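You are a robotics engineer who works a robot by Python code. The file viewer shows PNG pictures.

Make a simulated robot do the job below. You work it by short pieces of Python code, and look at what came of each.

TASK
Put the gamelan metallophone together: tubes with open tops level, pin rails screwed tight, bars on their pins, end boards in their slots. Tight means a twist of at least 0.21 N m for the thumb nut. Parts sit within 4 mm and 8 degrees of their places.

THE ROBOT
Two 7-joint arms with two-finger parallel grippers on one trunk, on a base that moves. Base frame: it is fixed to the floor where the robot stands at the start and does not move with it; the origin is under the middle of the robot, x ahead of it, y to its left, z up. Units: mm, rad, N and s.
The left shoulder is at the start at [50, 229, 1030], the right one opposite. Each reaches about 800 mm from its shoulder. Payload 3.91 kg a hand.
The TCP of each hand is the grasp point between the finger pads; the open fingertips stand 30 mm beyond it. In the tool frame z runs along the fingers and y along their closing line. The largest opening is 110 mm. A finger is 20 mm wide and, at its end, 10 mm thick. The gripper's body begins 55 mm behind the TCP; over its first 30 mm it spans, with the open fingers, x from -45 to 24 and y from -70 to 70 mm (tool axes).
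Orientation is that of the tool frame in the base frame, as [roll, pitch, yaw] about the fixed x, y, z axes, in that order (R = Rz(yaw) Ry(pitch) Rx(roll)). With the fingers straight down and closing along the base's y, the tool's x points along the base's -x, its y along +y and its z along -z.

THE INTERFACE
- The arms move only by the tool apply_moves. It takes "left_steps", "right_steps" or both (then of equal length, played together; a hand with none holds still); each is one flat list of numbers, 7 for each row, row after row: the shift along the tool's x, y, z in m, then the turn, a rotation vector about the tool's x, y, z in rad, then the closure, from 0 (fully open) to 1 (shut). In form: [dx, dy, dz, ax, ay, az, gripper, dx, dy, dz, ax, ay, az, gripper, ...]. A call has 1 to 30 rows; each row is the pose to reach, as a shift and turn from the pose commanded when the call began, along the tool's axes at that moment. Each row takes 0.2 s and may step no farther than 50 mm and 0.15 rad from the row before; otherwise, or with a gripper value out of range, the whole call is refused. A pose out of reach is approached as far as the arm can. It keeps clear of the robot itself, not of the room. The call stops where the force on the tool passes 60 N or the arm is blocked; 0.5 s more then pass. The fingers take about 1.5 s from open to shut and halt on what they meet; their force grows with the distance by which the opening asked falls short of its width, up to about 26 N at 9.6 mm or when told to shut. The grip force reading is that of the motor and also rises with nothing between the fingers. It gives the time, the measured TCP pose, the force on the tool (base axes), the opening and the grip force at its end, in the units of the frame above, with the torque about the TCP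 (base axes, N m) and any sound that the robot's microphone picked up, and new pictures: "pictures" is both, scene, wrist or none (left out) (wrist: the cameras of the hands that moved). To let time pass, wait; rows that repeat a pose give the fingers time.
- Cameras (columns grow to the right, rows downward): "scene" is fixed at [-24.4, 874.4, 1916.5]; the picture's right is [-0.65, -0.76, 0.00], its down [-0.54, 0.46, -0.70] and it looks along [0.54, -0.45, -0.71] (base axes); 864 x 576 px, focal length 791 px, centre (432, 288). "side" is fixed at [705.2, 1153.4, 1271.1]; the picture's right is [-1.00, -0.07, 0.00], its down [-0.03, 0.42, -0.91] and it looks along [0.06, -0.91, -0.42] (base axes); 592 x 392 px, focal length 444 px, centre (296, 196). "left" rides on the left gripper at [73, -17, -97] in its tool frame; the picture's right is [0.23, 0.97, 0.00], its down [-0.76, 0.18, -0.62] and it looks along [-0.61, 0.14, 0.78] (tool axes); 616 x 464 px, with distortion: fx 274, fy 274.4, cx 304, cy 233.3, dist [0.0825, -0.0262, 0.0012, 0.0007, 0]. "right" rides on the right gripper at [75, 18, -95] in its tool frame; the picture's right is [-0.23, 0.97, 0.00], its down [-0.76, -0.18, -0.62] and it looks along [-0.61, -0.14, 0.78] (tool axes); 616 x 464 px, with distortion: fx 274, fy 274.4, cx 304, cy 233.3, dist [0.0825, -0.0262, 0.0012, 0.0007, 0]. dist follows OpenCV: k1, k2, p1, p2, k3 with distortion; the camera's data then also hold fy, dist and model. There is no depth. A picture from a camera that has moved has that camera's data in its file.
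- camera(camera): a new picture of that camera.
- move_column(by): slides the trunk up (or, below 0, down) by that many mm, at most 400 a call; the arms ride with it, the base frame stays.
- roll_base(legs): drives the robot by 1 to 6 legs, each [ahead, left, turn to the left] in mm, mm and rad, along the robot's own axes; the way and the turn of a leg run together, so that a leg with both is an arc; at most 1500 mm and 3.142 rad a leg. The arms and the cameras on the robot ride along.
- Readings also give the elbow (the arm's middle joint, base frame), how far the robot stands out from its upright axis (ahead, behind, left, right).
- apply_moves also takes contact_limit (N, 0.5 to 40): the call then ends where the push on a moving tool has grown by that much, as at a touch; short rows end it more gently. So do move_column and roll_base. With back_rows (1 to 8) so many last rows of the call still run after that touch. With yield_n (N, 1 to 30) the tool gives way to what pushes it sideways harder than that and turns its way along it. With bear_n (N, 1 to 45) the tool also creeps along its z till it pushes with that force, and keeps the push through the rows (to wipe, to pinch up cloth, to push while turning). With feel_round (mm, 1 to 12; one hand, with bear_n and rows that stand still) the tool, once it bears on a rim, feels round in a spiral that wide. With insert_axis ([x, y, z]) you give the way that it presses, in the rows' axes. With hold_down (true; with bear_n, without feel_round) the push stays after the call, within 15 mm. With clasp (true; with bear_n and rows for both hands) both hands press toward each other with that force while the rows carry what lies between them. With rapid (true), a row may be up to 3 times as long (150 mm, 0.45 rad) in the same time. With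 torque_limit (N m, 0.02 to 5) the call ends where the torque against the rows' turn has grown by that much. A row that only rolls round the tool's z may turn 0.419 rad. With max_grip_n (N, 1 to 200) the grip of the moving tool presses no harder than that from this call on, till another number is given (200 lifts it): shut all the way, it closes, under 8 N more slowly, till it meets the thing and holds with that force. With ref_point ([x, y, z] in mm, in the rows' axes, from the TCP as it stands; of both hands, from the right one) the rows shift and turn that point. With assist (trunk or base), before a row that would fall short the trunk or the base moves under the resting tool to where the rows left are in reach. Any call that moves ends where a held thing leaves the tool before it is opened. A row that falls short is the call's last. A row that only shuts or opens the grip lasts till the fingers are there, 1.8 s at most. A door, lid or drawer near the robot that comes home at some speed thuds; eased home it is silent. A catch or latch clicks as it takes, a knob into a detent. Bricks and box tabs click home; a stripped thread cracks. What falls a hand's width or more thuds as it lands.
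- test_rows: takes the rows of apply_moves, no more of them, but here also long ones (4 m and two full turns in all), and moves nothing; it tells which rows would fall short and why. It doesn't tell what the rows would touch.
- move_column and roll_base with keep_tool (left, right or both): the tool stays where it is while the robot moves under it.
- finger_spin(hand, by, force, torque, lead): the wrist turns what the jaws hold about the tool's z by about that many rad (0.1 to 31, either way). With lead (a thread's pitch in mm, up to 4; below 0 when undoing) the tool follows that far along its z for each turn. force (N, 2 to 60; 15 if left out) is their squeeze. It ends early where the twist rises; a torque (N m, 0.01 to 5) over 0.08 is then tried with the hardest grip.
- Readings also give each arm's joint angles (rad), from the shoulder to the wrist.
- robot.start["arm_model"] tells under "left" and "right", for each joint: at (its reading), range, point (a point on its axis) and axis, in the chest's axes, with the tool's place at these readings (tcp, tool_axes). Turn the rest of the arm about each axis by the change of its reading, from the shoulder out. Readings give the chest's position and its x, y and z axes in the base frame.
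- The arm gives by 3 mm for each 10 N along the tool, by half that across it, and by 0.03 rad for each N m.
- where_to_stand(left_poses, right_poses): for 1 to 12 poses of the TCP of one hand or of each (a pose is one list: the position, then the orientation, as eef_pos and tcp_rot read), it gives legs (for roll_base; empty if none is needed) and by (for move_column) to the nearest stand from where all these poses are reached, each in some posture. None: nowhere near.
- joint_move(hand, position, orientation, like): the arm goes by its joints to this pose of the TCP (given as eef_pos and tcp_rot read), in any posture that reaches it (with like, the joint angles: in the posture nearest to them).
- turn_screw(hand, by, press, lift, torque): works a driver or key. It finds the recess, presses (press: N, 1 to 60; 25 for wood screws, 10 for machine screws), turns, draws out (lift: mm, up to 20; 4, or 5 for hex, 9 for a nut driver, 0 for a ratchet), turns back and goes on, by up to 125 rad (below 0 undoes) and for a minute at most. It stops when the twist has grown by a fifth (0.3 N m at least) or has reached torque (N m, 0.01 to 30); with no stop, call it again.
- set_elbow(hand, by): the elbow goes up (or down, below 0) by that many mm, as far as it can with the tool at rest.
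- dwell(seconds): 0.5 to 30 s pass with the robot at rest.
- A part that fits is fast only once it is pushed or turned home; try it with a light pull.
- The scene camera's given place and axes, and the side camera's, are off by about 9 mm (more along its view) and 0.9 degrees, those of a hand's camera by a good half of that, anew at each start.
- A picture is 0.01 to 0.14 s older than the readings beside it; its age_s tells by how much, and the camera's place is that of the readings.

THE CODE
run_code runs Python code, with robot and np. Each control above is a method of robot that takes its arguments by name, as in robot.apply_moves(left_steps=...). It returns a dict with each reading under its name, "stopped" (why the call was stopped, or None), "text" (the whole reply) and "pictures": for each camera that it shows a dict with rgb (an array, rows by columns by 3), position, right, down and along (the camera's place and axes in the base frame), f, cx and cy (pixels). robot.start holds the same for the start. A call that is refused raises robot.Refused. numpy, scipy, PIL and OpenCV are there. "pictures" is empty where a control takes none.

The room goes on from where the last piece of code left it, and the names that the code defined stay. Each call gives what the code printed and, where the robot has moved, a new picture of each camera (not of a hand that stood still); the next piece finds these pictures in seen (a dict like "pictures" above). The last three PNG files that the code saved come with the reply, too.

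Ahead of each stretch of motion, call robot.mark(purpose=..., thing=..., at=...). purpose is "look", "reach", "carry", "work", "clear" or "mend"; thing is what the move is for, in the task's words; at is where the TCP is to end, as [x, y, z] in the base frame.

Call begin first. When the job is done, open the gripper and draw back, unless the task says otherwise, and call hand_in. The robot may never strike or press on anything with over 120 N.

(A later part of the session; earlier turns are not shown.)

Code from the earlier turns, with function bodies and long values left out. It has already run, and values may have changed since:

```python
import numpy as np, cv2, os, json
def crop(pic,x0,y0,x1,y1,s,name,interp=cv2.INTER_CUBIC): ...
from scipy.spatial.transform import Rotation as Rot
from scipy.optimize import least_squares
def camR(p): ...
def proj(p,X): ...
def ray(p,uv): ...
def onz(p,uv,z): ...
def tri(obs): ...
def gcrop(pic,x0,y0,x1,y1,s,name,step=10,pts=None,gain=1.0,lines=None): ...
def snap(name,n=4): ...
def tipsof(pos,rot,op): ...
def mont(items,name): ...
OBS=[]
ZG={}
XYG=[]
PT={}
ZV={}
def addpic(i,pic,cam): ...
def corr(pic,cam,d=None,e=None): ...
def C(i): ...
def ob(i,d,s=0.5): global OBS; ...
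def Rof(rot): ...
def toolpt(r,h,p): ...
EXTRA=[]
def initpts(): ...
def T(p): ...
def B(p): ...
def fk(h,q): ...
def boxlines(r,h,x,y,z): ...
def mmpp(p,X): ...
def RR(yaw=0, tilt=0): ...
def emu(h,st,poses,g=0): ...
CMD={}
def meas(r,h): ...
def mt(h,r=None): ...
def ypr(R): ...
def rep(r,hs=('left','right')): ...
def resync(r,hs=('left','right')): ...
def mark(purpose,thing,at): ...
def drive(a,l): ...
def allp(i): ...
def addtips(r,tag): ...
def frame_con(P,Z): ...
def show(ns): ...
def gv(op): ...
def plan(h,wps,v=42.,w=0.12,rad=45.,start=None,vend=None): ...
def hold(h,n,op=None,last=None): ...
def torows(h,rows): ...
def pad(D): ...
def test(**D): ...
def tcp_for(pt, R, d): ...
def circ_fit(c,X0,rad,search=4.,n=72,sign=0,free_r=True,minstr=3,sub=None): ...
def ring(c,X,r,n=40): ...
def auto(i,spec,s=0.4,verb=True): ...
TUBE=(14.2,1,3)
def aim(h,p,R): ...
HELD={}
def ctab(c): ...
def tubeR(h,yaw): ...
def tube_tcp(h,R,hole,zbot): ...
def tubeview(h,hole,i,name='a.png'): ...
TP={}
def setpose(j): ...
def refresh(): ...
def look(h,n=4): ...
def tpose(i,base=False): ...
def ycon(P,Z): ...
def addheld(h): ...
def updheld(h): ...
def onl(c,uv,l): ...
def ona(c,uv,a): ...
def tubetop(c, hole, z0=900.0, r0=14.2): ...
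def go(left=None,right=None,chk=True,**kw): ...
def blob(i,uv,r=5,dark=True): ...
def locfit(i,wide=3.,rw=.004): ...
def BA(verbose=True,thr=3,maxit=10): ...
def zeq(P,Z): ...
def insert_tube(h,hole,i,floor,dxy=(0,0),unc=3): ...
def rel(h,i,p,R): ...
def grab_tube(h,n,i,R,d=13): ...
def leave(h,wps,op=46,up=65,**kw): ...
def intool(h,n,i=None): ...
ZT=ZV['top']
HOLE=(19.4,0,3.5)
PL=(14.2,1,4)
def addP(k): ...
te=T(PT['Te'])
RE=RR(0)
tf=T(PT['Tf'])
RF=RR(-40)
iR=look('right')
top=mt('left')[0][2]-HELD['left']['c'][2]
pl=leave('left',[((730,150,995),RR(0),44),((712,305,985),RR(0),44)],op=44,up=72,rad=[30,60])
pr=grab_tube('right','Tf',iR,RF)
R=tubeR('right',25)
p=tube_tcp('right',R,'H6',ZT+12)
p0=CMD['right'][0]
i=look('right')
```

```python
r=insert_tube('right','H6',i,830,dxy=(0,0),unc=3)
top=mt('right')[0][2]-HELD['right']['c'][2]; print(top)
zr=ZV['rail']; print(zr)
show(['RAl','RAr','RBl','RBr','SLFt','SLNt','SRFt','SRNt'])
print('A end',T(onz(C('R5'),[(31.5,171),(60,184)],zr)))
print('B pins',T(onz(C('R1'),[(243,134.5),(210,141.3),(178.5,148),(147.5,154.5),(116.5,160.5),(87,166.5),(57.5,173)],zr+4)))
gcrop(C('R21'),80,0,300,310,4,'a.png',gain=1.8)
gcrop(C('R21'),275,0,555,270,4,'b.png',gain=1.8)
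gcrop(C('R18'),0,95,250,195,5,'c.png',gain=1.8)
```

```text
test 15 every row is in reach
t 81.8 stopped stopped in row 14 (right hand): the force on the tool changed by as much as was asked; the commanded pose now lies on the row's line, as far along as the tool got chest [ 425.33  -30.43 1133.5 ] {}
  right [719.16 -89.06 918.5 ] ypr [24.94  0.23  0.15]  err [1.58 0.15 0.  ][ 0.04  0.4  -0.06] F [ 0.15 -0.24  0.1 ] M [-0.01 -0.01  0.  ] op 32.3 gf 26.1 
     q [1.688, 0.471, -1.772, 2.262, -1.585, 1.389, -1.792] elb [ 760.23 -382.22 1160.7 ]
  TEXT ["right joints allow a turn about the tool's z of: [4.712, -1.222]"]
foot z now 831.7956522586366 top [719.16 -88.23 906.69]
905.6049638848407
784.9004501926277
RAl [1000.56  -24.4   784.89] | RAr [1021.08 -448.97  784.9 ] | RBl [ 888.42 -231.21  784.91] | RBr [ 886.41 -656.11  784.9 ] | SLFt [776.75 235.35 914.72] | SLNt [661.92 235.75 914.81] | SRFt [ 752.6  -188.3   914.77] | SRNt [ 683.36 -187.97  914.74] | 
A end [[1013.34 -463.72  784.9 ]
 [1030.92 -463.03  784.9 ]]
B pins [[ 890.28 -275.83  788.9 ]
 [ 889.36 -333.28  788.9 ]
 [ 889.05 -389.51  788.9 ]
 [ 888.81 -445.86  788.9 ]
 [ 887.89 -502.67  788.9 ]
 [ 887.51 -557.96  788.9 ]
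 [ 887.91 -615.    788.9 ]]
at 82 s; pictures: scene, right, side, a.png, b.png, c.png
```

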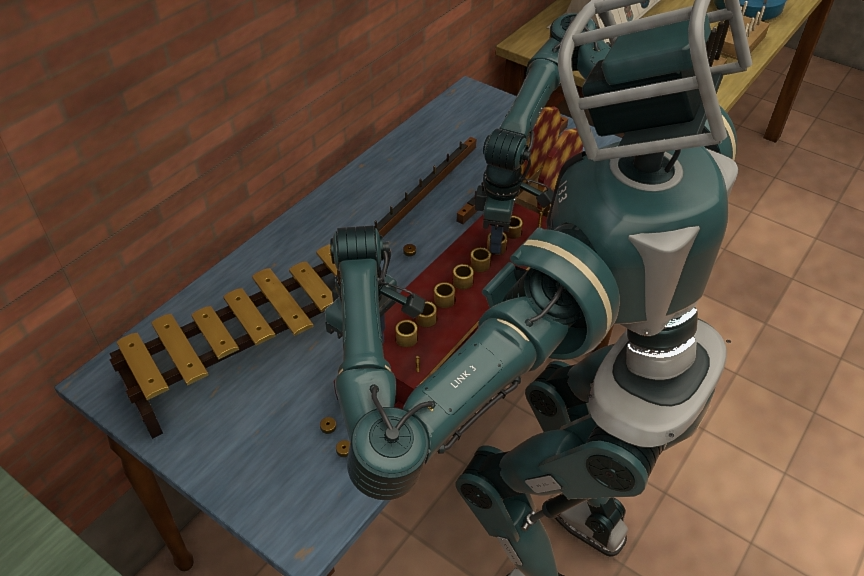

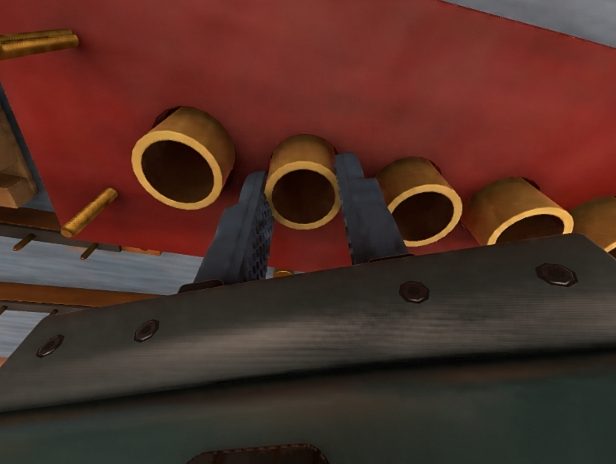

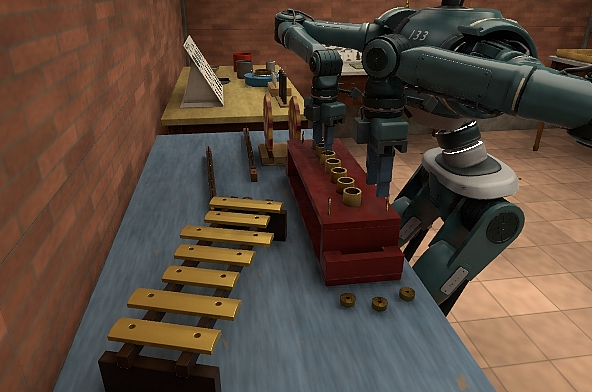

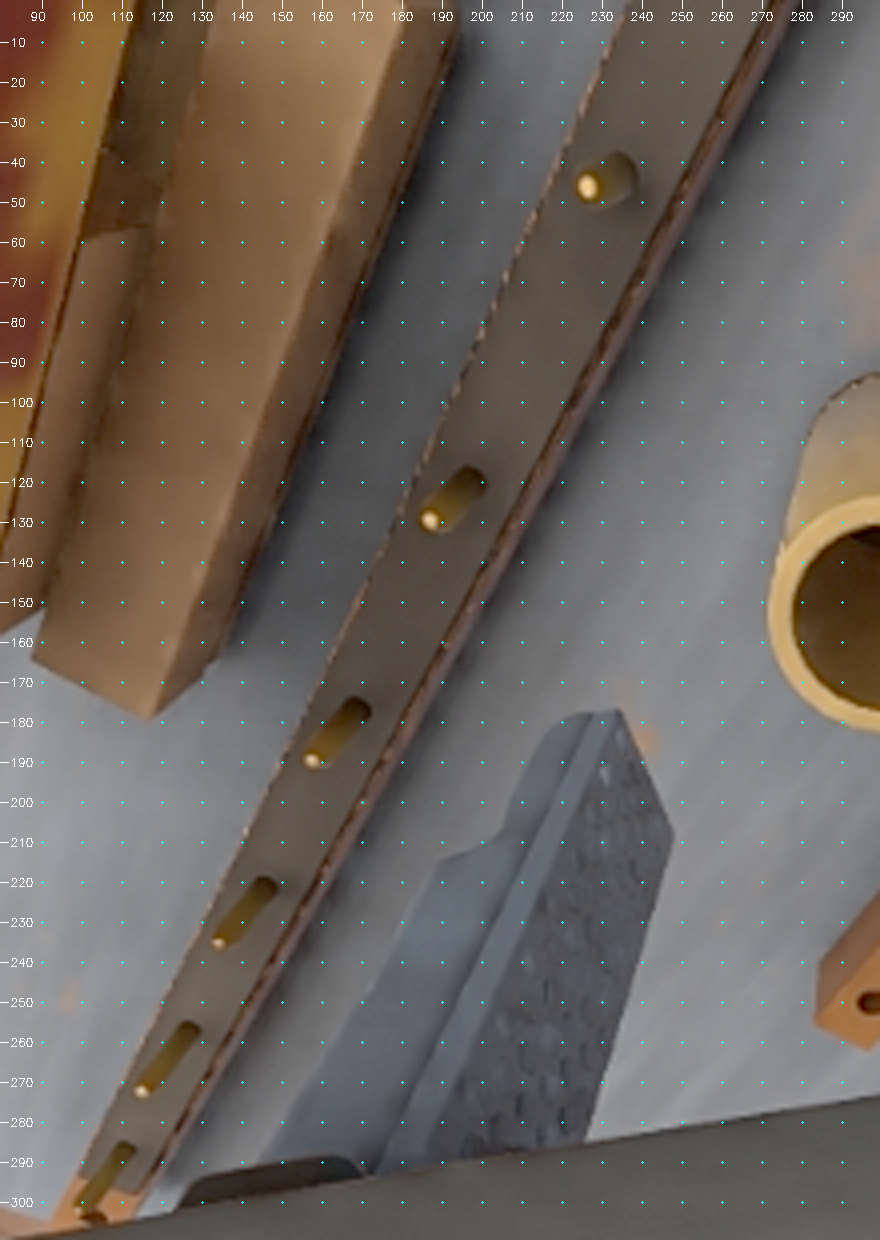

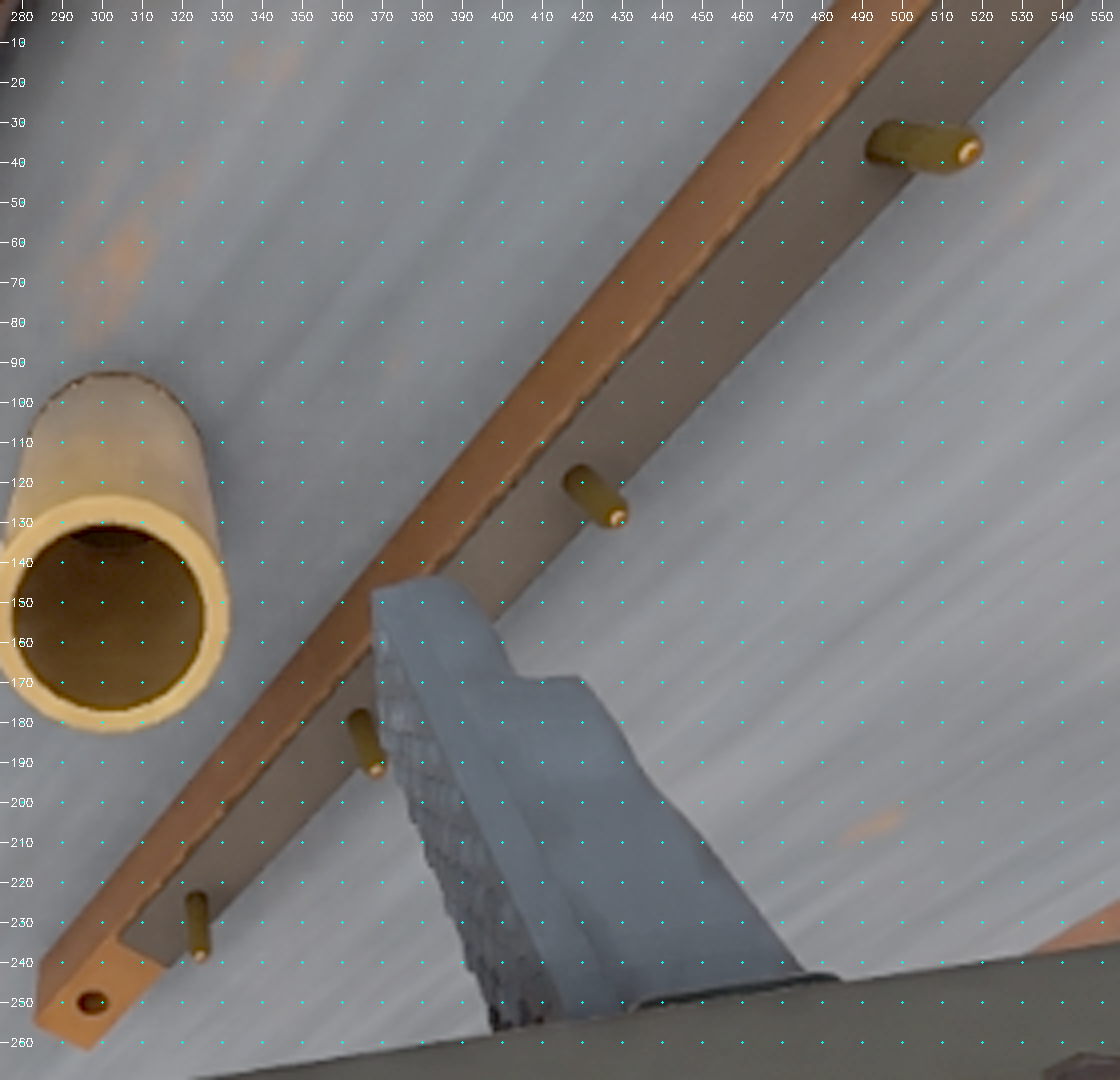

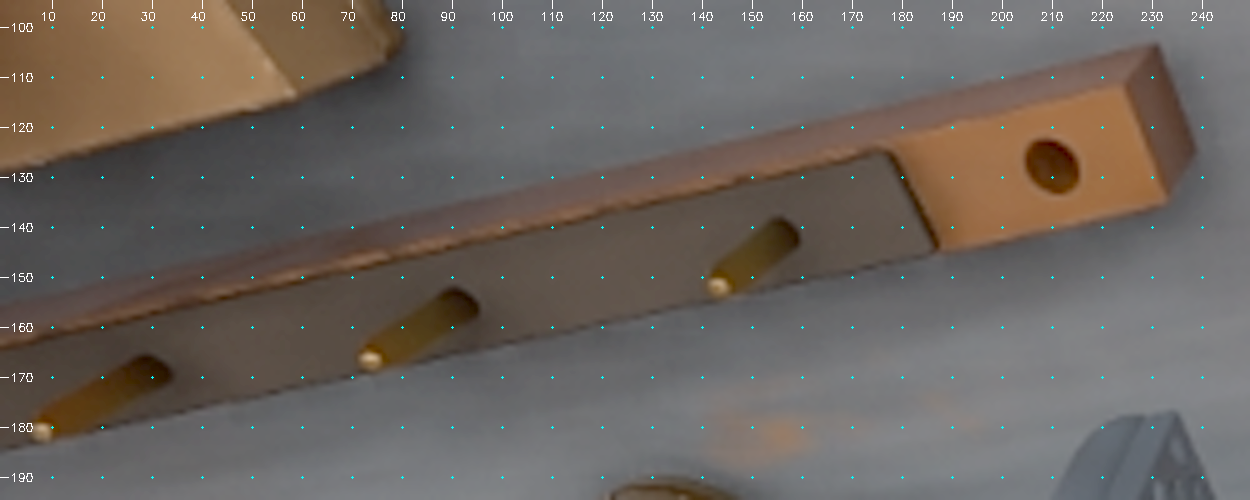

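```python
bb=lambda i,uv,r=4: blob(i,uv,r,False)
ob('R18',dict(Bp1=bb('R18',(143.3,151.8)),Bp2=bb('R18',(73.7,166.5)),Bp3=bb('R18',(8,181))),.5)
ob('R21',dict(Bp2=bb('R21',(226.5,46.3),5),Bp3=bb('R21',(187,129.5)),Bp4=bb('R21',(157.5,189.5)),Bp5=bb('R21',(134,235.2),3),Bp6=bb('R21',(115,272.2),3),Bp7=bb('R21',(99.5,302),3),
   Ap4=(516.5,37.3),Ap5=(428.8,129),Ap6=(368.5,191.8),Ap7=(324.5,238.6),RAr=blob('R21',(297.5,250),6)),.5)
ob('R3',dict(Ap6=(120.8,60.6),Ap7=(87.5,115.3)),.5); ob('R5',dict(Ap5=(140.2,12.7),Ap6=(90.5,97.3),Ap7=(55,155.5)),.5)
ob('L2',dict(Ap1=(169.3,195),Ap2=(107.3,185.3),Ap3=(40.3,174.5)),.6)
ob('R18',dict(Ebn=(231,103.5),Ebf=(238.8,124),Etn=(224,111.3),Etf=(233,135),Bb1=(156,141),Bb2=(91.5,155),Bb3=(30,168.7)),.6)
ob('R21',dict(Bb2=(234,43.3),Bb3=(197.3,119.5),Bb4=(169,176.5)),.7)
for k in range(1,8): ZG[f'Ap{k}']=ZG[f'Bp{k}']='pin'
for k in range(1,5): ZG[f'Bb{k}']='felt'; XYG.append((f'Bb{k}',f'Bp{k}'))
ZG.update(Ebn='table',Ebf='table',Etn='rail',Etf='rail'); XYG+= [('Ebn','Etn'),('Ebf','Etf')]
ZV['pin']=810.; ZV['felt']=788.
def railcon(P,Z):
    r=[]
    for s in 'AB':
        a,b=P['R'+s+'l'][:2],P['R'+s+'r'][:2]; u=(b-a)/np.linalg.norm(b-a); n=np.array([-u[1],u[0]])
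        r+=[(P[f'{s}p{k}'][:2]-a)@n/.15 for k in range(1,8) if f'{s}p{k}' in P]
    return r
EXTRA[:]=[frame_con,ycon,zeq,railcon]
BA()
for s in 'AB':
    a,b=PT['R'+s+'l'][:2],PT['R'+s+'r'][:2]; u=(b-a)/np.linalg.norm(b-a)
    print(s,np.linalg.norm(b-a),[round(float((PT[f'{s}p{k}'][:2]-(a+b)/2)@u),1) for k in range(1,8)])
print(np.linalg.norm(PT['SLFt']-PT['SRFt']),np.linalg.norm(PT['SLNt']-PT['SRNt']),np.linalg.norm(PT['Etn']-PT['Etf']))
print('rack',T(onz(C('R21'),[(117,179),(87,164),(180,0)],788)))
```

```text
rms 0.41 2
scene [ -2.4    5.97 -12.1 ] [ 1.12 -0.24  0.16] +- [1.58 1.42 1.22] [0.06 0.06 0.04]
side [-3.46 -0.29 -8.73] [0.65 0.1  0.3 ] +- [0.88 0.8  1.  ] [0.05 0.05 0.05]
left [-1.43  4.2   2.9 ] [0.64 0.3  0.39] +- [0.3  0.35 0.42] [0.1  0.08 0.07]
right [0.18 8.94 9.48] [0.05 0.1  0.24] +- [0.29 0.37 0.43] [0.11 0.08 0.07]
{'bar': (860.6, 0.5), 'felt': (788.5, 0.8), 'nut': (774.6, 0.5), 'pin': (809.9, 0.7), 'ptop': (905.0, 0.7), 'rail': (785.2, 0.6), 'slot': (817.5, 0.9), 'stud': (914.8, 0.5), 'table': (763.1, 0.9), 'top': (878.8, 0.4)}
A 424.3584323367898 [-112.1, -56.0, 0.4, 0.1, 56.3, 112.4, 168.6]
B 424.5470204951452 [-167.8, -111.4, -55.3, 0.9, 56.9, 113.8, 171.8]
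424.3671230283674 424.29729362257405 17.113022544702797
rack [[ 855.49 -472.32  788.  ]
 [ 834.17 -472.63  788.  ]
 [ 854.89 -333.54  788.  ]]
at 82 s; pictures: none, as the robot has not moved
```

```python
o2={o[1]:o[2] for o in OBS if o[0]=='L2' and o[1] in('Ap1','Ap2','Ap3')}
ob('L2',dict(Ap1=None,Ap2=o2['Ap1'],Ap3=o2['Ap2'],Ap4=o2['Ap3']),.6); ob('R21',dict(Bp7=None,Bp6=None))
for n in('Ap1','Ap2','Ap3','Bp6','Bp7'): PT.pop(n,None)
def railcon(P,Z):
    r=[]
    for s in 'AB':
        a,b=P['R'+s+'l'][:2],P['R'+s+'r'][:2]; u=(b-a)/np.linalg.norm(b-a); n=np.array([-u[1],u[0]])
        r+=[(P[f'{s}p{k}'][:2]-a)@n/.15 for k in range(1,8) if f'{s}p{k}' in P]
    return r
EXTRA[:]=[frame_con,ycon,zeq,railcon]; BA(False)
def linepose(a,b):  # midpoint and tool yaw for a line from right point b to left point a (table coords)
    d=a-b; return (a+b)/2, np.degrees(np.arctan2(d[1],d[0]))-180
cA,yA=linepose(T(PT['RAl']),T(PT['RAr'])); print(cA,yA)
ZTAB=ZV['table']; RRA=RR(yA); hov=np.r_[cA[:2],ZTAB+35+50]
mark('reach','pin rail',np.r_[cA[:2],ZTAB+35])
pr=leave('right',[(hov+[-30,15,110],RR(yA+15),46),(hov,RRA,46)],op=44,up=72,rad=[30,60],w=.14)
r=go(right=pr)
iR=look('right'); c=C(iR)
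gcrop(c,100,0,500,300,3,'a.png',gain=1.5,step=20,pts=proj(c,[PT[f'Ap{k}'] for k in range(2,8)]))
```

```text
[1010.59 -236.43  785.18] -87.26774606726572
test 21 every row is in reach
t 86.7 stopped None chest [ 427.09  -31.67 1135.2 ] {}
  right [1010.28 -236.62  847.4 ] ypr [-87.37   0.17  -0.32]  err [-0.31 -0.19 -0.73][-0.19  0.31 -0.11] F [ 0.36  0.22 -0.5 ] M [ 0.01 -0.02  0.03] op 45.9 gf 0.0 
     q [1.513, 0.475, -1.819, 1.077, -1.485, 1.311, -1.018] elb [ 761.36 -386.09 1112.4 ]
  TEXT ["right joints allow a turn about the tool's z of: [4.014, -1.92]"]
at 87 s; pictures: scene, right, side, a.png
```

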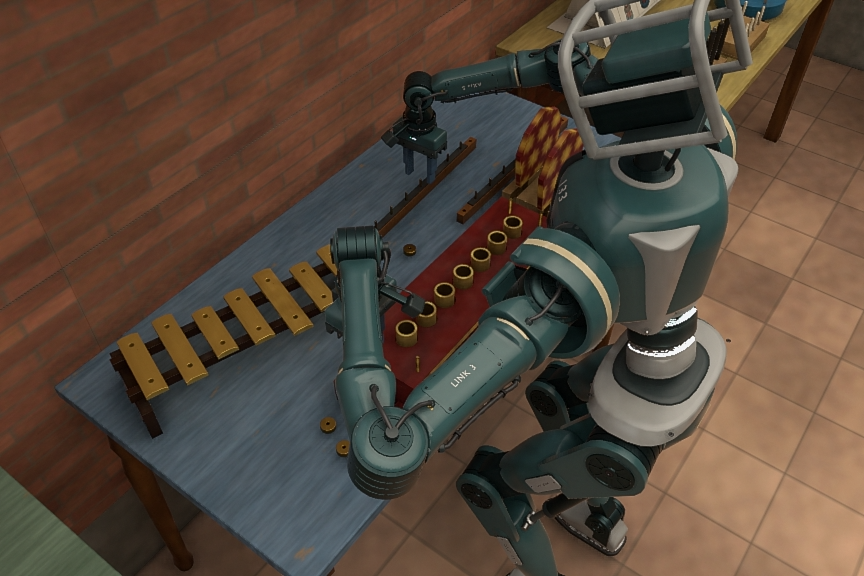

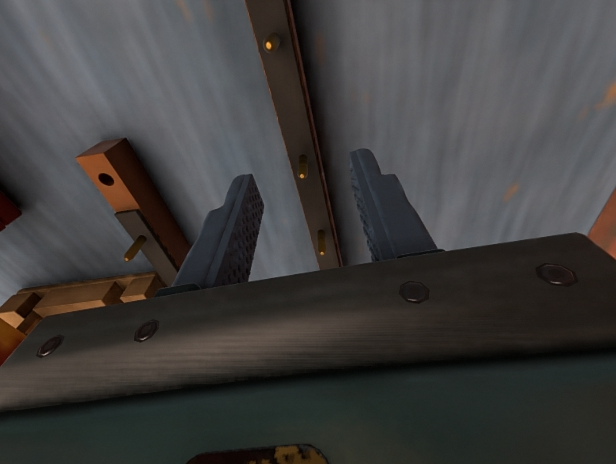

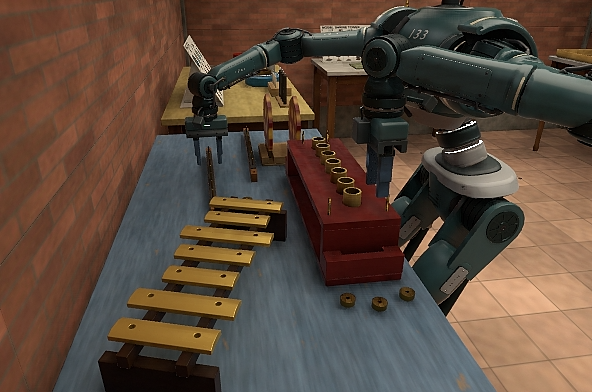

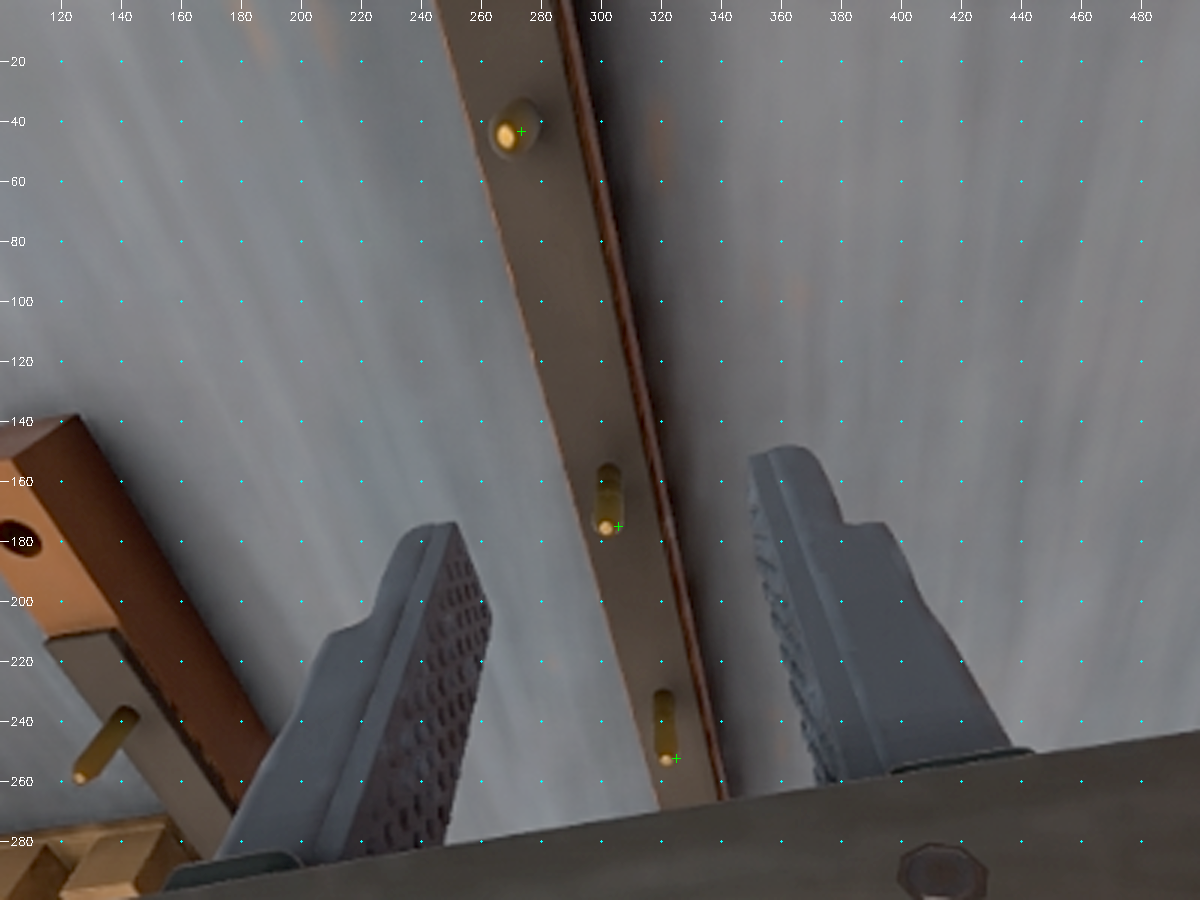

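```python
ob(iR,dict(Ap3=bb(iR,(268.3,45),6),Ap4=bb(iR,(301.5,175.6)),Ap5=bb(iR,(321.7,253)),Bp1=bb(iR,(126,258.7),3)),.4); auto(iR,dict(RBl=(4.1,1,3.5)))
BA(False); print(tpose(iR)[0]-T(TP[iR][0]),ypr(tpose(iR)[1]))
cA,yA=linepose(T(PT['RAl']),T(PT['RAr'])); print(cA,yA,T(PT['Ap4'])); RRA=RR(yA)
p,Rc=rel('right',iR,np.r_[T(PT['Ap4'])[:2],ZV['rail']-22+35],RRA)
pr=plan('right',[(p,Rc,36)],v=25); r=go(right=pr+hold('right',1,0,pr[-1]))
iG=look('right'); c=C(iG)
gcrop(c,150,0,450,300,3,'a.png',gain=1.5,step=20,pts=proj(c,[PT[f'Ap{k}'] for k in range(2,8)]))
```

```text
R25 RBl [-1.82 -0.19] r 4.23 n 72
[1.73 0.04 0.02] [-87.27   0.11  -0.28]
[1010.19 -236.36  785.19] -87.29996098093591 [1010.16 -236.38  810.45]
test 5 every row is in reach
t 88.5 stopped None chest [ 427.21  -31.6  1135.2 ] {}
  right [1010.52 -236.88  798.1 ] ypr [-87.26  -0.23   0.15]  err [ 1.   -0.11 -1.44][0.11 0.13 0.04] F [-0.39 -0.32 -0.7 ] M [ 0.02 -0.01  0.01] op 17.6 gf 26.5 
     q [1.424, 0.447, -1.831, 1.016, -1.513, 1.225, -1.038] elb [ 762.44 -375.14 1089.8 ]
  TEXT ["right joints allow a turn about the tool's z of: [4.014, -1.92]"]
at 89 s; pictures: scene, right, side, a.png
```

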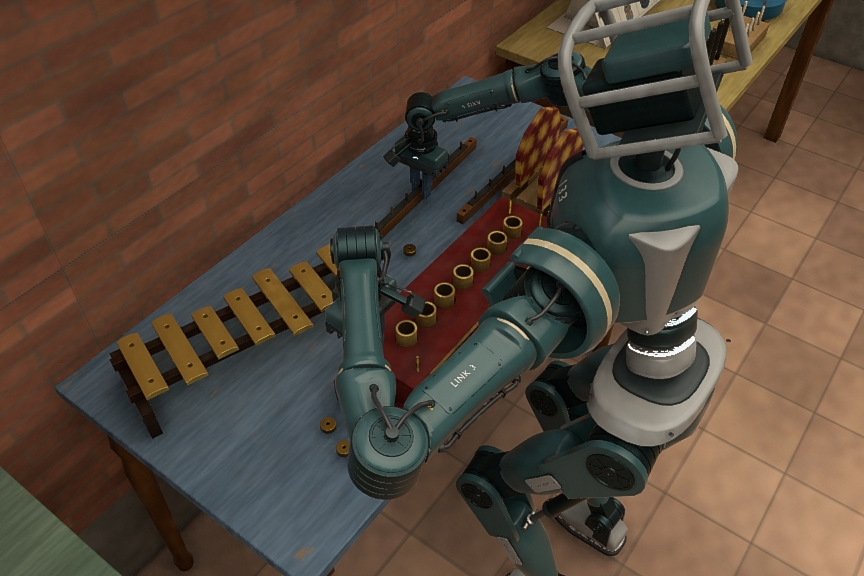

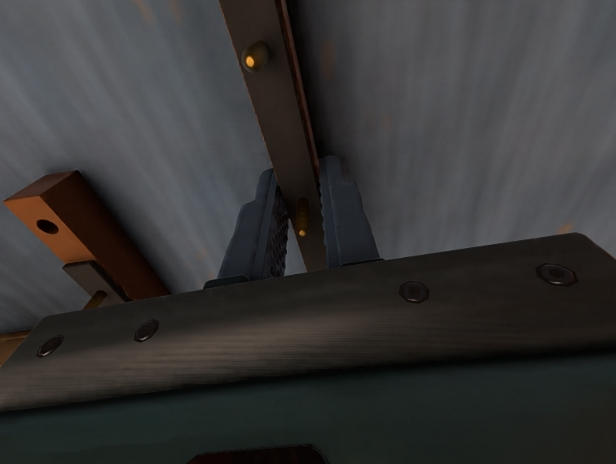

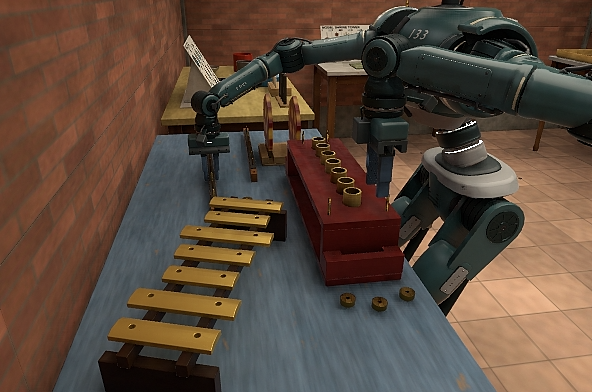

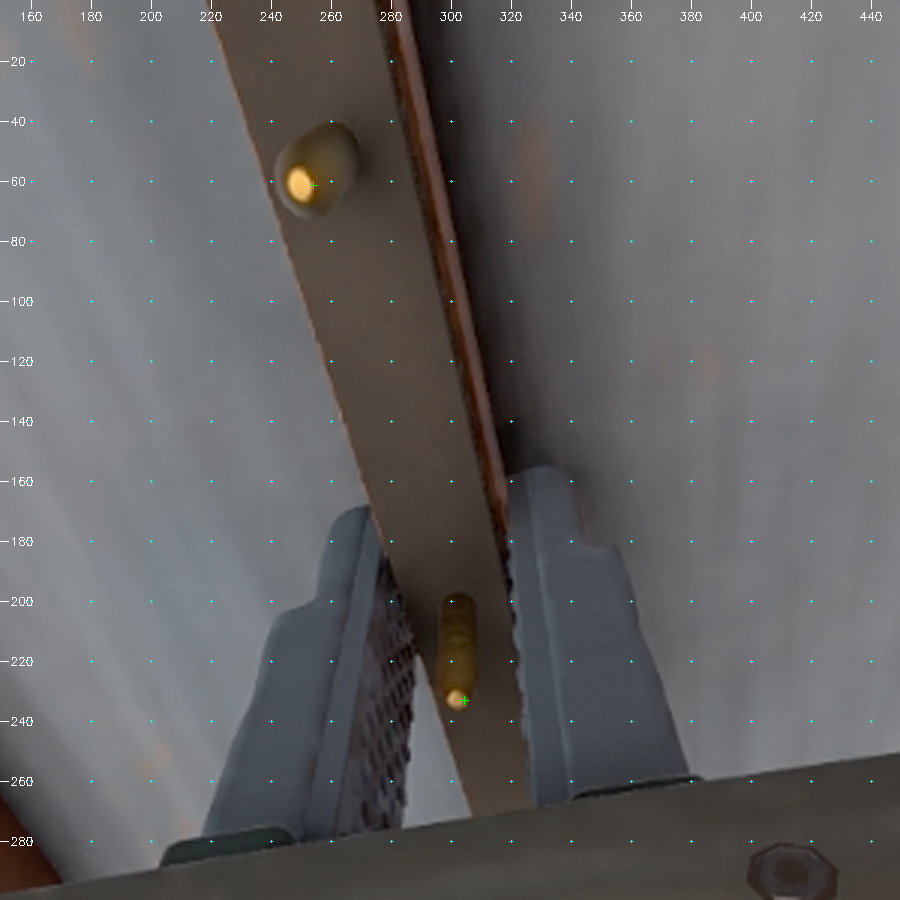

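```python
def line_fit(c,A,Bp,search=1.5,n=40,sign=0,minstr=2):
    """edge near horizontal segment A-B (table coords); returns fitted end points. sign>0: brighter toward the left normal"""
    im=cv2.GaussianBlur(c['rgb'].astype(np.float32),(0,0),0.6); A=np.array(A,float);Bp=np.array(Bp,float); u=(Bp-A)/np.linalg.norm(Bp-A); nn=np.array([-u[1],u[0],0]); nn/=np.linalg.norm(nn)
    ts=np.linspace(-search,search,41); S_=[];O=[]
    for s in np.linspace(0,1,n):
        uv=proj(c,B(A+(Bp-A)*s+np.outer(ts,nn))).astype(np.float32)
        if uv.min()<1 or uv[:,0].max()>im.shape[1]-2 or uv[:,1].max()>im.shape[0]-2: continue
        v=cv2.remap(im,uv[None,:,0],uv[None,:,1],cv2.INTER_CUBIC)[0]; dl=np.linalg.norm(uv[-1]-uv[0])/40
        g=cv2.GaussianBlur(np.gradient(v,axis=0),(1,0),sigmaX=.01,sigmaY=max(.35/dl,.5))/dl
        m=np.linalg.norm(g,axis=1) if sign==0 else np.maximum(sign*g.sum(1)/1.7,0); k=m.argmax()
        if k in(0,40) or m[k]<minstr: continue
        den=m[k-1]-2*m[k]+m[k+1]; S_.append(s); O.append(ts[k]+(.5*(m[k-1]-m[k+1])/den if den<0 else 0)*(ts[1]-ts[0]))
    if len(S_)<6: return None
    S_=np.array(S_);O=np.array(O); so=least_squares(lambda x:x[0]*(1-S_)+x[1]*S_-O,[np.median(O)]*2,loss='cauchy',f_scale=.1)
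    return A+so.x[0]*nn,Bp+so.x[1]*nn,int((np.abs(so.fun)<.2).sum())
def rail_in_tool(i,uv3,uv4):
    c=C(i); p,R=tpose(i); a=T(onz(c,uv3,810)); b=T(onz(c,uv4,810)); o=T(c['position']); k=56.0/np.linalg.norm(a-b)
    a=o+(a-o)*k; b=o+(b-o)*k; u=(a-b)/56; n=np.array([-u[1],u[0],0]); print('pin z',b[2],'yaw by pins',np.degrees(np.arctan2(u[1],u[0]))-180)
    top=b-[0,0,ZV['pin']-ZV['rail']]
    e=line_fit(c,top+u*14+n*8.8,top+u*75+n*8.8,sign=0); d=e[1]-e[0]; print('edge yaw',np.degrees(np.arctan2(d[1],d[0]))-180,e[2],(e[0]-top)@n)
    e2=line_fit(c,top+u*14-n*9,top+u*75-n*9,sign=1,search=.9)
    if e2: d2=e2[1]-e2[0]; print('edge2 yaw',np.degrees(np.arctan2(d2[1],d2[0]))-180,e2[2],(e2[0]-top)@n)
    print('tool yaw',ypr(R)); bot=top-[0,0,22]
    return dict(c=R.T@(bot-p),u=R.T@u,up=R.T@np.array([0,0,1.]),uv=(uv3,uv4))
HR=rail_in_tool(iG,bb(iG,(249.5,61),8),bb(iG,(302,232.7),5)); print(HR)
cF,yF=linepose(T(PT['SLFt']),T(PT['SRFt'])); print(cF,yF)
def rail_pose(H,cen,yaw,zbot):
    d=Rot.from_euler('z',yaw+180,degrees=True).apply([1,0,0]); R=Rot.align_vectors([d,[0,0,1.]],[H['u'],H['up']])[0].as_matrix()
    return np.r_[cen[:2],zbot]-R@H['c'],R
p,R=rail_pose(HR,cF,yF,ZV['stud']+8); p0=CMD['right'][0]
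mark('carry','pin rail',rail_pose(HR,cF,yF,ZV['top'])[0])
r=go(right=plan('right',[(p0+[-10,0,170],None),(p+[15,-15,22],R),(p-[1,0,0],R)],rad=[70,20],v=36))
i=look('right'); iL=look('left')
```

```text
pin z 810.3473314673229 yaw by pins -87.27638533495195
edge yaw -87.22298303258889 34 8.408128523862043
tool yaw [-87.29  -0.19   0.12]
{'c': array([ 0.49, -0.28, 34.77]), 'u': array([ 1., -0.,  0.]), 'up': array([ 0.,  0., -1.]), 'uv': (array([249.48,  61.13]), array([301.42, 232.64]))}
[764.6   23.49 914.85] -93.27090279642557
test 16 every row is in reach
t 92.1 stopped None chest [ 425.96  -30.37 1131.5 ] {}
  right [765.84  23.25 958.1 ] ypr [-93.33  -0.29  -0.32]  err [2.06 0.37 0.47][ 0.12  0.44 -0.04] F [ 0.36  0.22 -2.  ] M [ 0.02 -0.01 -0.01] op 17.6 gf 26.1 
     q [1.803, 0.112, -1.731, 1.829, -1.375, 1.379, 0.171] elb [ 779.43 -272.99 1196.5 ]
  TEXT ["right joints allow a turn about the tool's z of: [3.491, -3.142]"]
at 92 s; pictures: scene, right, side
```

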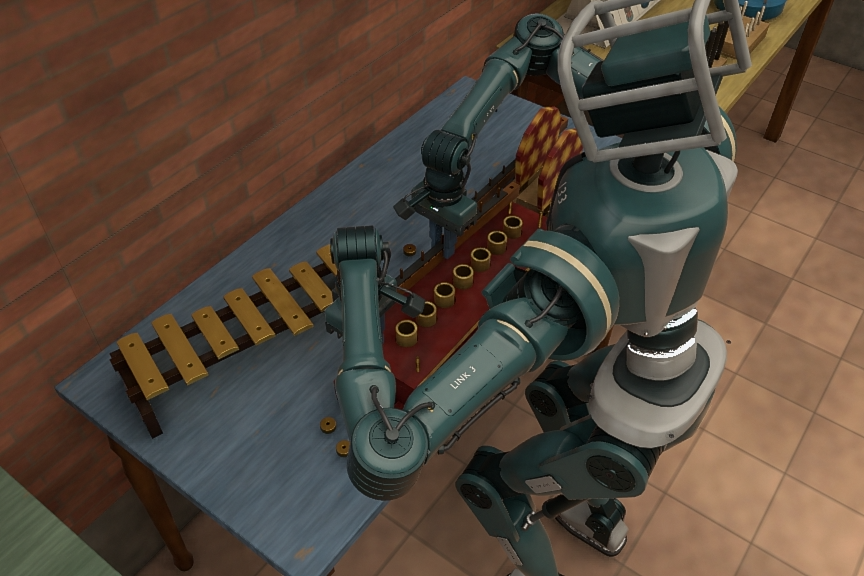

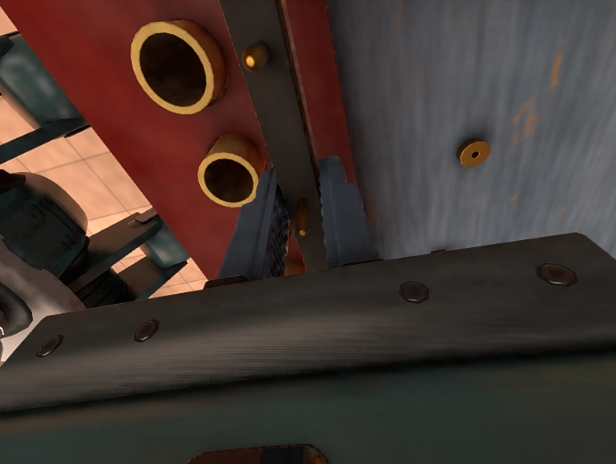

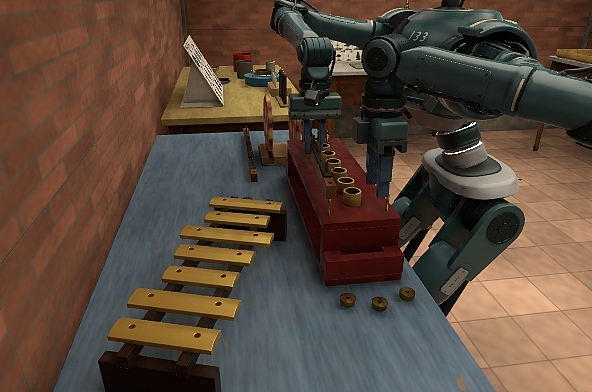

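```python
print(bb(i,(249.5,61),8),bb(i,(302,232.7),5))
auto(i,dict(P3=PL,P4=PL,N4=(13.6,0,3)))
auto(iL,dict(P1=PL,P2=PL,N1=(13.6,0,3),N2=(13.6,0,3),N3=(13.6,0,3),SLNt=(2.,-1,3)))
BA(False); print(tpose(i)[0]-T(TP[i][0]),ypr(tpose(i)[1]),tpose(iL)[0]-T(TP[iL][0]))
def rail_now(i,H):
    p,R=tpose(i); cb=p+R@H['c']; u=R@H['u']; up=R@H['up']; return cb,u,up
def rail_lines(cb,u,up):
    n=np.cross(up,u); L=[]; c=[cb+u*a*226.5+n*b*9+up*z for a in(-1,1) for b in(-1,1) for z in(0,22)]
    for a,b in [(0,1),(2,3),(4,5),(6,7),(0,2),(1,3),(4,6),(5,7),(0,4),(1,5),(2,6),(3,7)]: L.append(B(c[a]+np.outer(np.linspace(0,1,30),c[b]-c[a])))
    return L,[B(cb+u*a*212.2+up*22) for a in(1,-1)]
cb,u,up=rail_now(i,HR); print('left end',cb+u*212.2-T(PT['SLFt']),'right end',cb-u*212.2-T(PT['SRFt']))
Ls,hs=rail_lines(cb,u,up); c=C(iL); s3=snap('scene',3); d3=snap('side',3); sc=corr(s3,'scene'); sd=corr(d3,'side')
mont([(c,120,170,240,260,5,dict(gain=1.5)),(c,120,170,240,260,5,dict(gain=1.5,lines=[proj(c,l) for l in Ls],pts=proj(c,[hs[0],PT['SLFt']])))],'a.png')
mont([(sc,485,170,530,220,12,dict(gain=1.7)),(sc,485,170,530,220,12,dict(gain=1.7,lines=[proj(sc,l) for l in Ls],pts=proj(sc,[hs[1],PT['SRFt']])))],'b.png')
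mont([(sd,305,165,350,220,12,dict(gain=1.7)),(sd,305,165,350,220,12,dict(gain=1.7,lines=[proj(sd,l) for l in Ls],pts=proj(sd,[hs[0],PT['SLFt']])))],'c.png')
```

```text
[249.67  60.87] [301.79 232.44]
  R27 P3 [-1.06  0.05] r 14.34 n 72
  R27 P4 [-1.22  0.19] r 14.33 n 72
  R27 N4 [-2.32  0.58] r 13.77 n 65
  L28 P1 [ 1.76 -0.38] r 14.28 n 72
  L28 P2 [ 1.64 -0.56] r 14.28 n 50
  L28 N1 [ 1.75 -0.26] r 13.61 n 62
  L28 N2 [ 1.85 -0.41] r 13.32 n 63
  L28 N3 [ 2.07 -0.25] r 13.27 n 69
  L28 SLNt [ 1.76 -0.19] r 2.03 n 72
[ 1.15 -0.06  0.6 ] [-93.23  -0.3   -0.18] [-1.53  0.19 -0.  ]
left end [0.16 0.52 9.54] right end [0.62 0.42 8.67]
at 92 s; pictures: a.png, b.png, c.png
```

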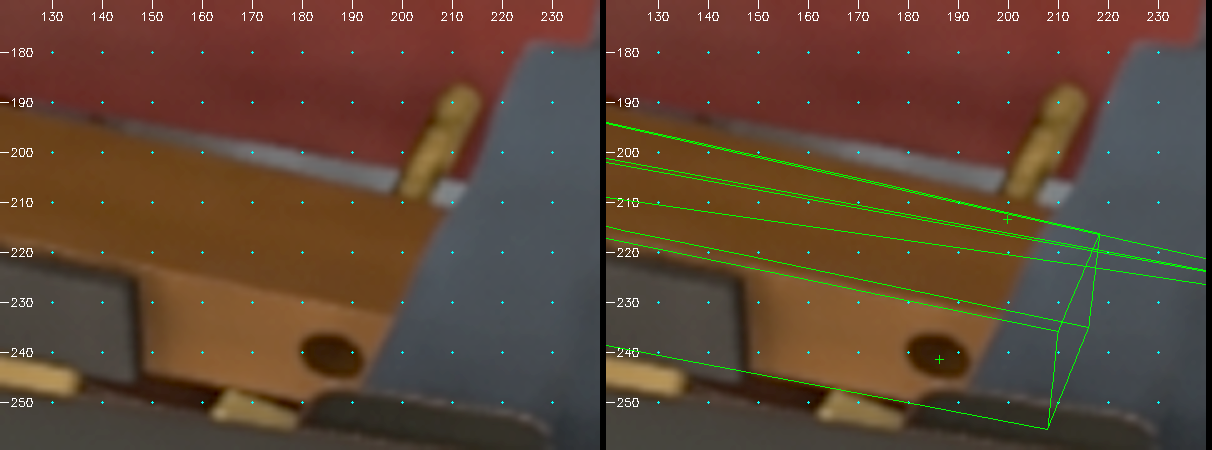

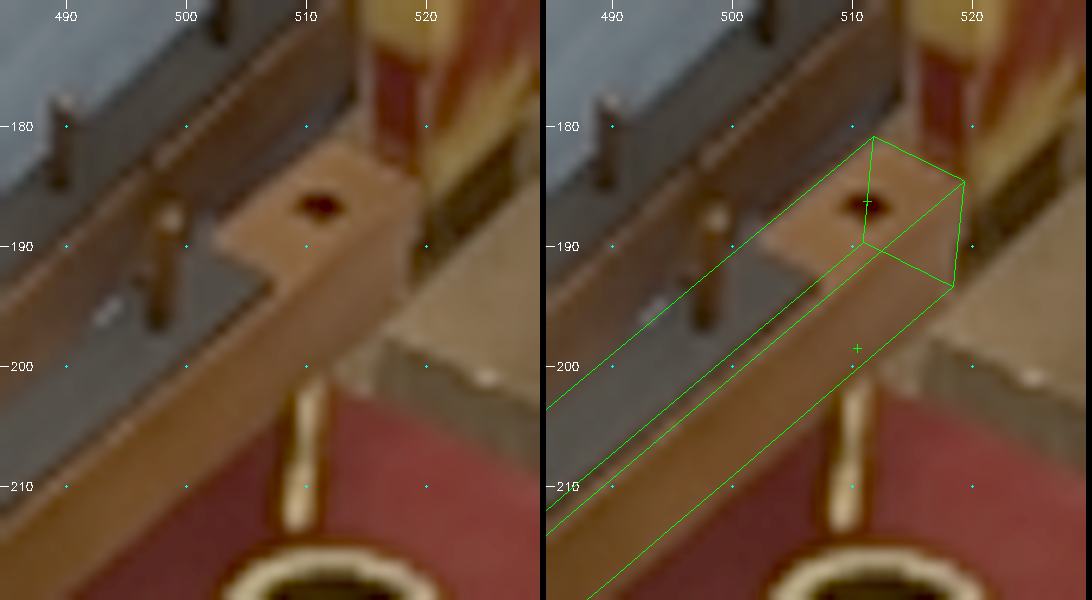

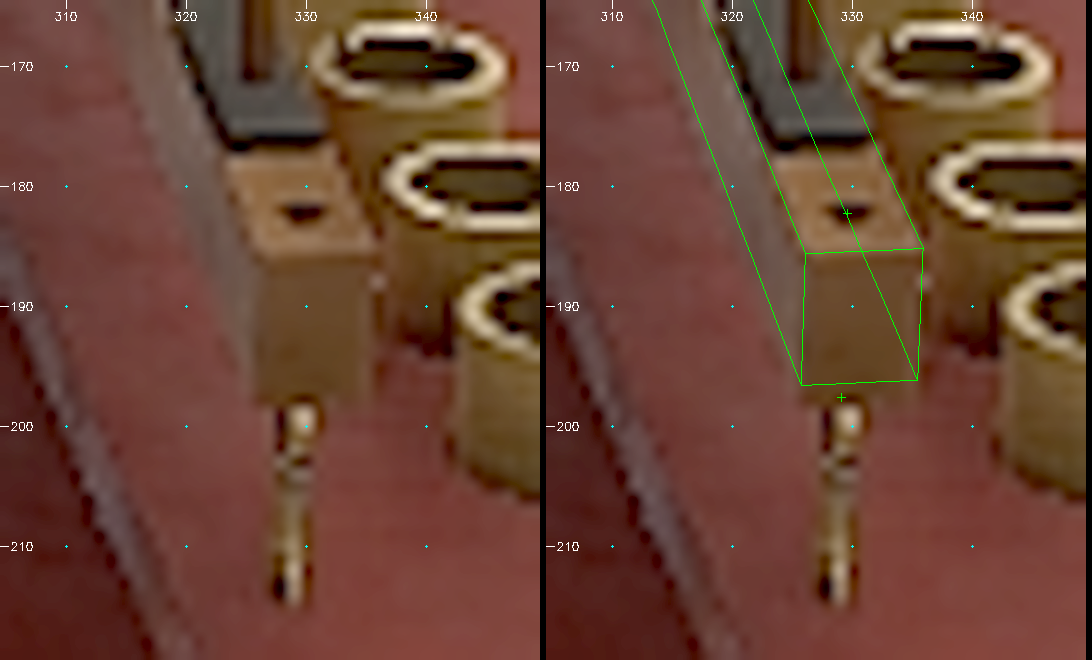

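```python
pc,Rc=CMD['right']; pc=pc+[-.4,-.4,0]
rows=[(pc+[0,0,-z],Rc,1.) for z in (2.5,4.5,6,7.5,9,10.5,12.5,15)]
r=go(right=rows,contact_limit=3)
j=look('right',2); d=np.r_[bb(j,(249.5,61),8)-HR['uv'][0],bb(j,(302,232.7),5)-HR['uv'][1]]; print(d)
if not r['stopped'] and np.abs(d).max()<1.2:
    pc,Rc=CMD['right']
    rows=[(pc+[0,0,-z],Rc,1.) for z in (10,20,23,25,26.5,28,29.5,31,32.5,34)]
    r=go(right=rows,contact_limit=4)
    j=look('right',2); print(np.r_[bb(j,(249.5,61),8)-HR['uv'][0],bb(j,(302,232.7),5)-HR['uv'][1]], rail_now(j,HR))
```

```text
test 8 every row is in reach
t 94.1 stopped None chest [ 427.62  -31.59 1134.9 ] {}
  right [765.4   23.56 942.  ] ypr [-93.33  -0.29  -0.32]  err [ 2.02  1.08 -0.63][ 0.12  0.44 -0.04] F [ 0.15 -0.24 -1.1 ] M [ 0.    0.02 -0.01] op 17.6 gf 26.3 
     q [1.778, 0.105, -1.772, 1.833, -1.408, 1.342, 0.178] elb [ 780.69 -273.29 1195.9 ]
  TEXT ["right joints allow a turn about the tool's z of: [3.491, -3.142]"]
[ 0.21 -0.21  0.38 -0.35]
test 10 every row is in reach
t 96.3 stopped stopped in row 6 (right hand): the force on the tool changed by as much as was asked; the commanded pose now lies on the row's line, as far along as the tool got chest [ 427.53  -31.57 1134.9 ] {}
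  right [765.13  23.32 917.6 ] ypr [-93.33  -0.    -0.15]  err [1.76 0.84 0.  ][-0.18  0.28 -0.05] F [0.59 1.19 0.3 ] M [-0.13  0.    0.  ] op 17.6 gf 25.9 
     q [1.74, 0.094, -1.812, 1.829, -1.457, 1.311, 0.19] elb [ 786.44 -268.19 1183.7 ]
  TEXT ["right joints allow a turn about the tool's z of: [2.793, -3.142]"]
[ 0.22 -0.28  0.31 -0.27] (array([763.55,  23.63, 882.72]), array([ 0.06,  1.  , -0.  ]), array([0.01, 0.  , 1.  ]))
at 96 s; pictures: scene, right, side
```

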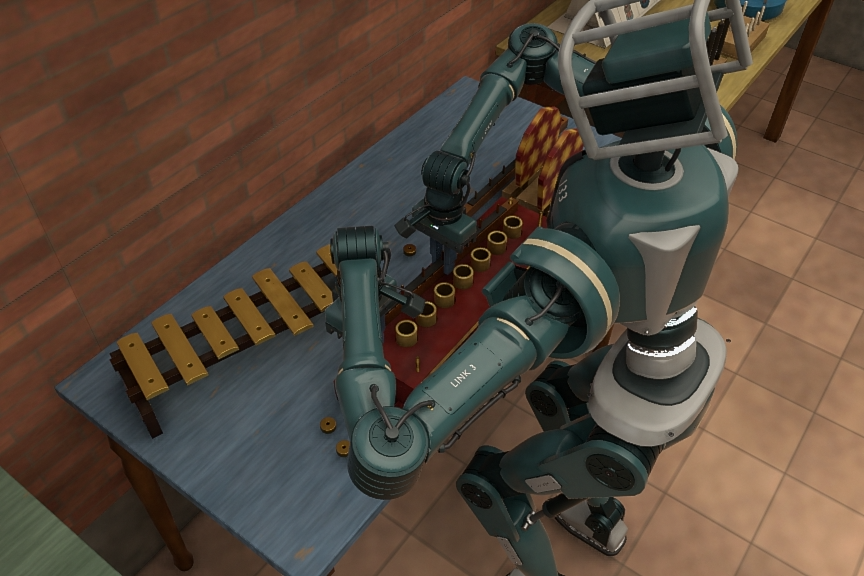

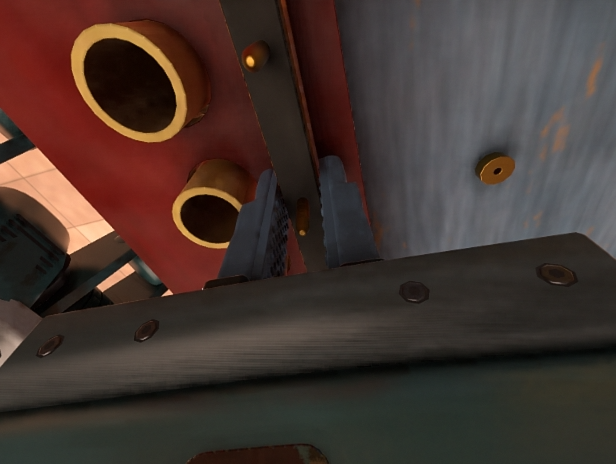

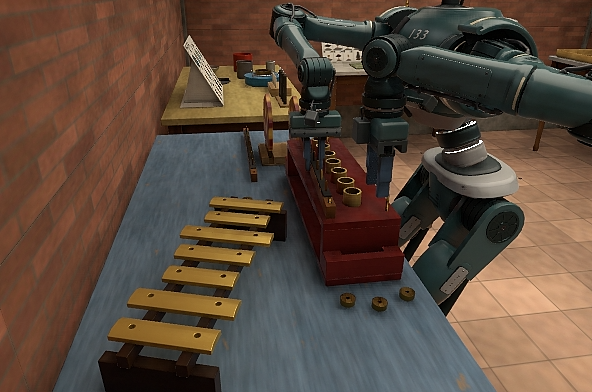

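```python
sc=C('sc0'); sd=C('sd0')
for a,b in [((517.5,184.8),(270.3,149.3)),((518,155),(270.5,122.5)),((526.5,133),(269,107)),((542,108.5),(266.5,94)),((540,178.5),(298.2,125.7)),((566.5,130.5),(293.5,96.3))]: print(T(tri([(sc,a),(sd,b)])[0]))
cB,yB=linepose(T(PT['RBl']),T(PT['RBr'])); print(cB,yB,T(PT['Bp4'])); RRB=RR(yB)
hov=np.r_[cB[0]+17,cB[1],930]
mark('reach','second pin rail',np.r_[hov[:2],798])
o=hold('right',2,26)
pr=o+plan('right',[(CMD['right'][0]+[0,0,70],None,28),((900,-230,990),RRB,60),(hov+[3,0,45],RRB,66),(hov,RRB,66)],start=o[-1],rad=[25,90,22])
r=go(right=pr)
iR=look('right'); c=C(iR)
gcrop(c,0,0,616,330,2,'a.png',gain=1.5,step=20,pts=proj(c,[PT[f'Bp{k}'] for k in range(1,6)]))
```

```text
[ 825.75 -348.47  808.66]
[ 824.8  -334.77  898.66]
[ 825.33 -362.71  938.79]
[ 826.61 -423.1   965.39]
[ 747.05 -295.69  897.24]
[ 746.77 -387.26  963.67]
[ 886.86 -443.43  785.18] -90.33315518698619 [ 886.87 -443.64  810.51]
test 18 every row is in reach
t 100.6 stopped None chest [ 426.7   -31.58 1134.6 ] {}
  right [ 904.29 -444.02  928.7 ] ypr [-90.24   0.06  -0.38]  err [ 0.43 -0.59 -1.3 ][-0.06  0.38  0.09] F [-0.58  0.14 -0.5 ] M [-0.06 -0.01  0.05] op 65.2 gf 0.0 
     q [1.763, 1.148, -1.873, 1.536, -1.485, 1.452, -1.192] elb [ 619.94 -536.25 1157.4 ]
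  TEXT ["right joints allow a turn about the tool's z of: [4.189, -1.745]"]
at 101 s; pictures: scene, right, side, a.png
```

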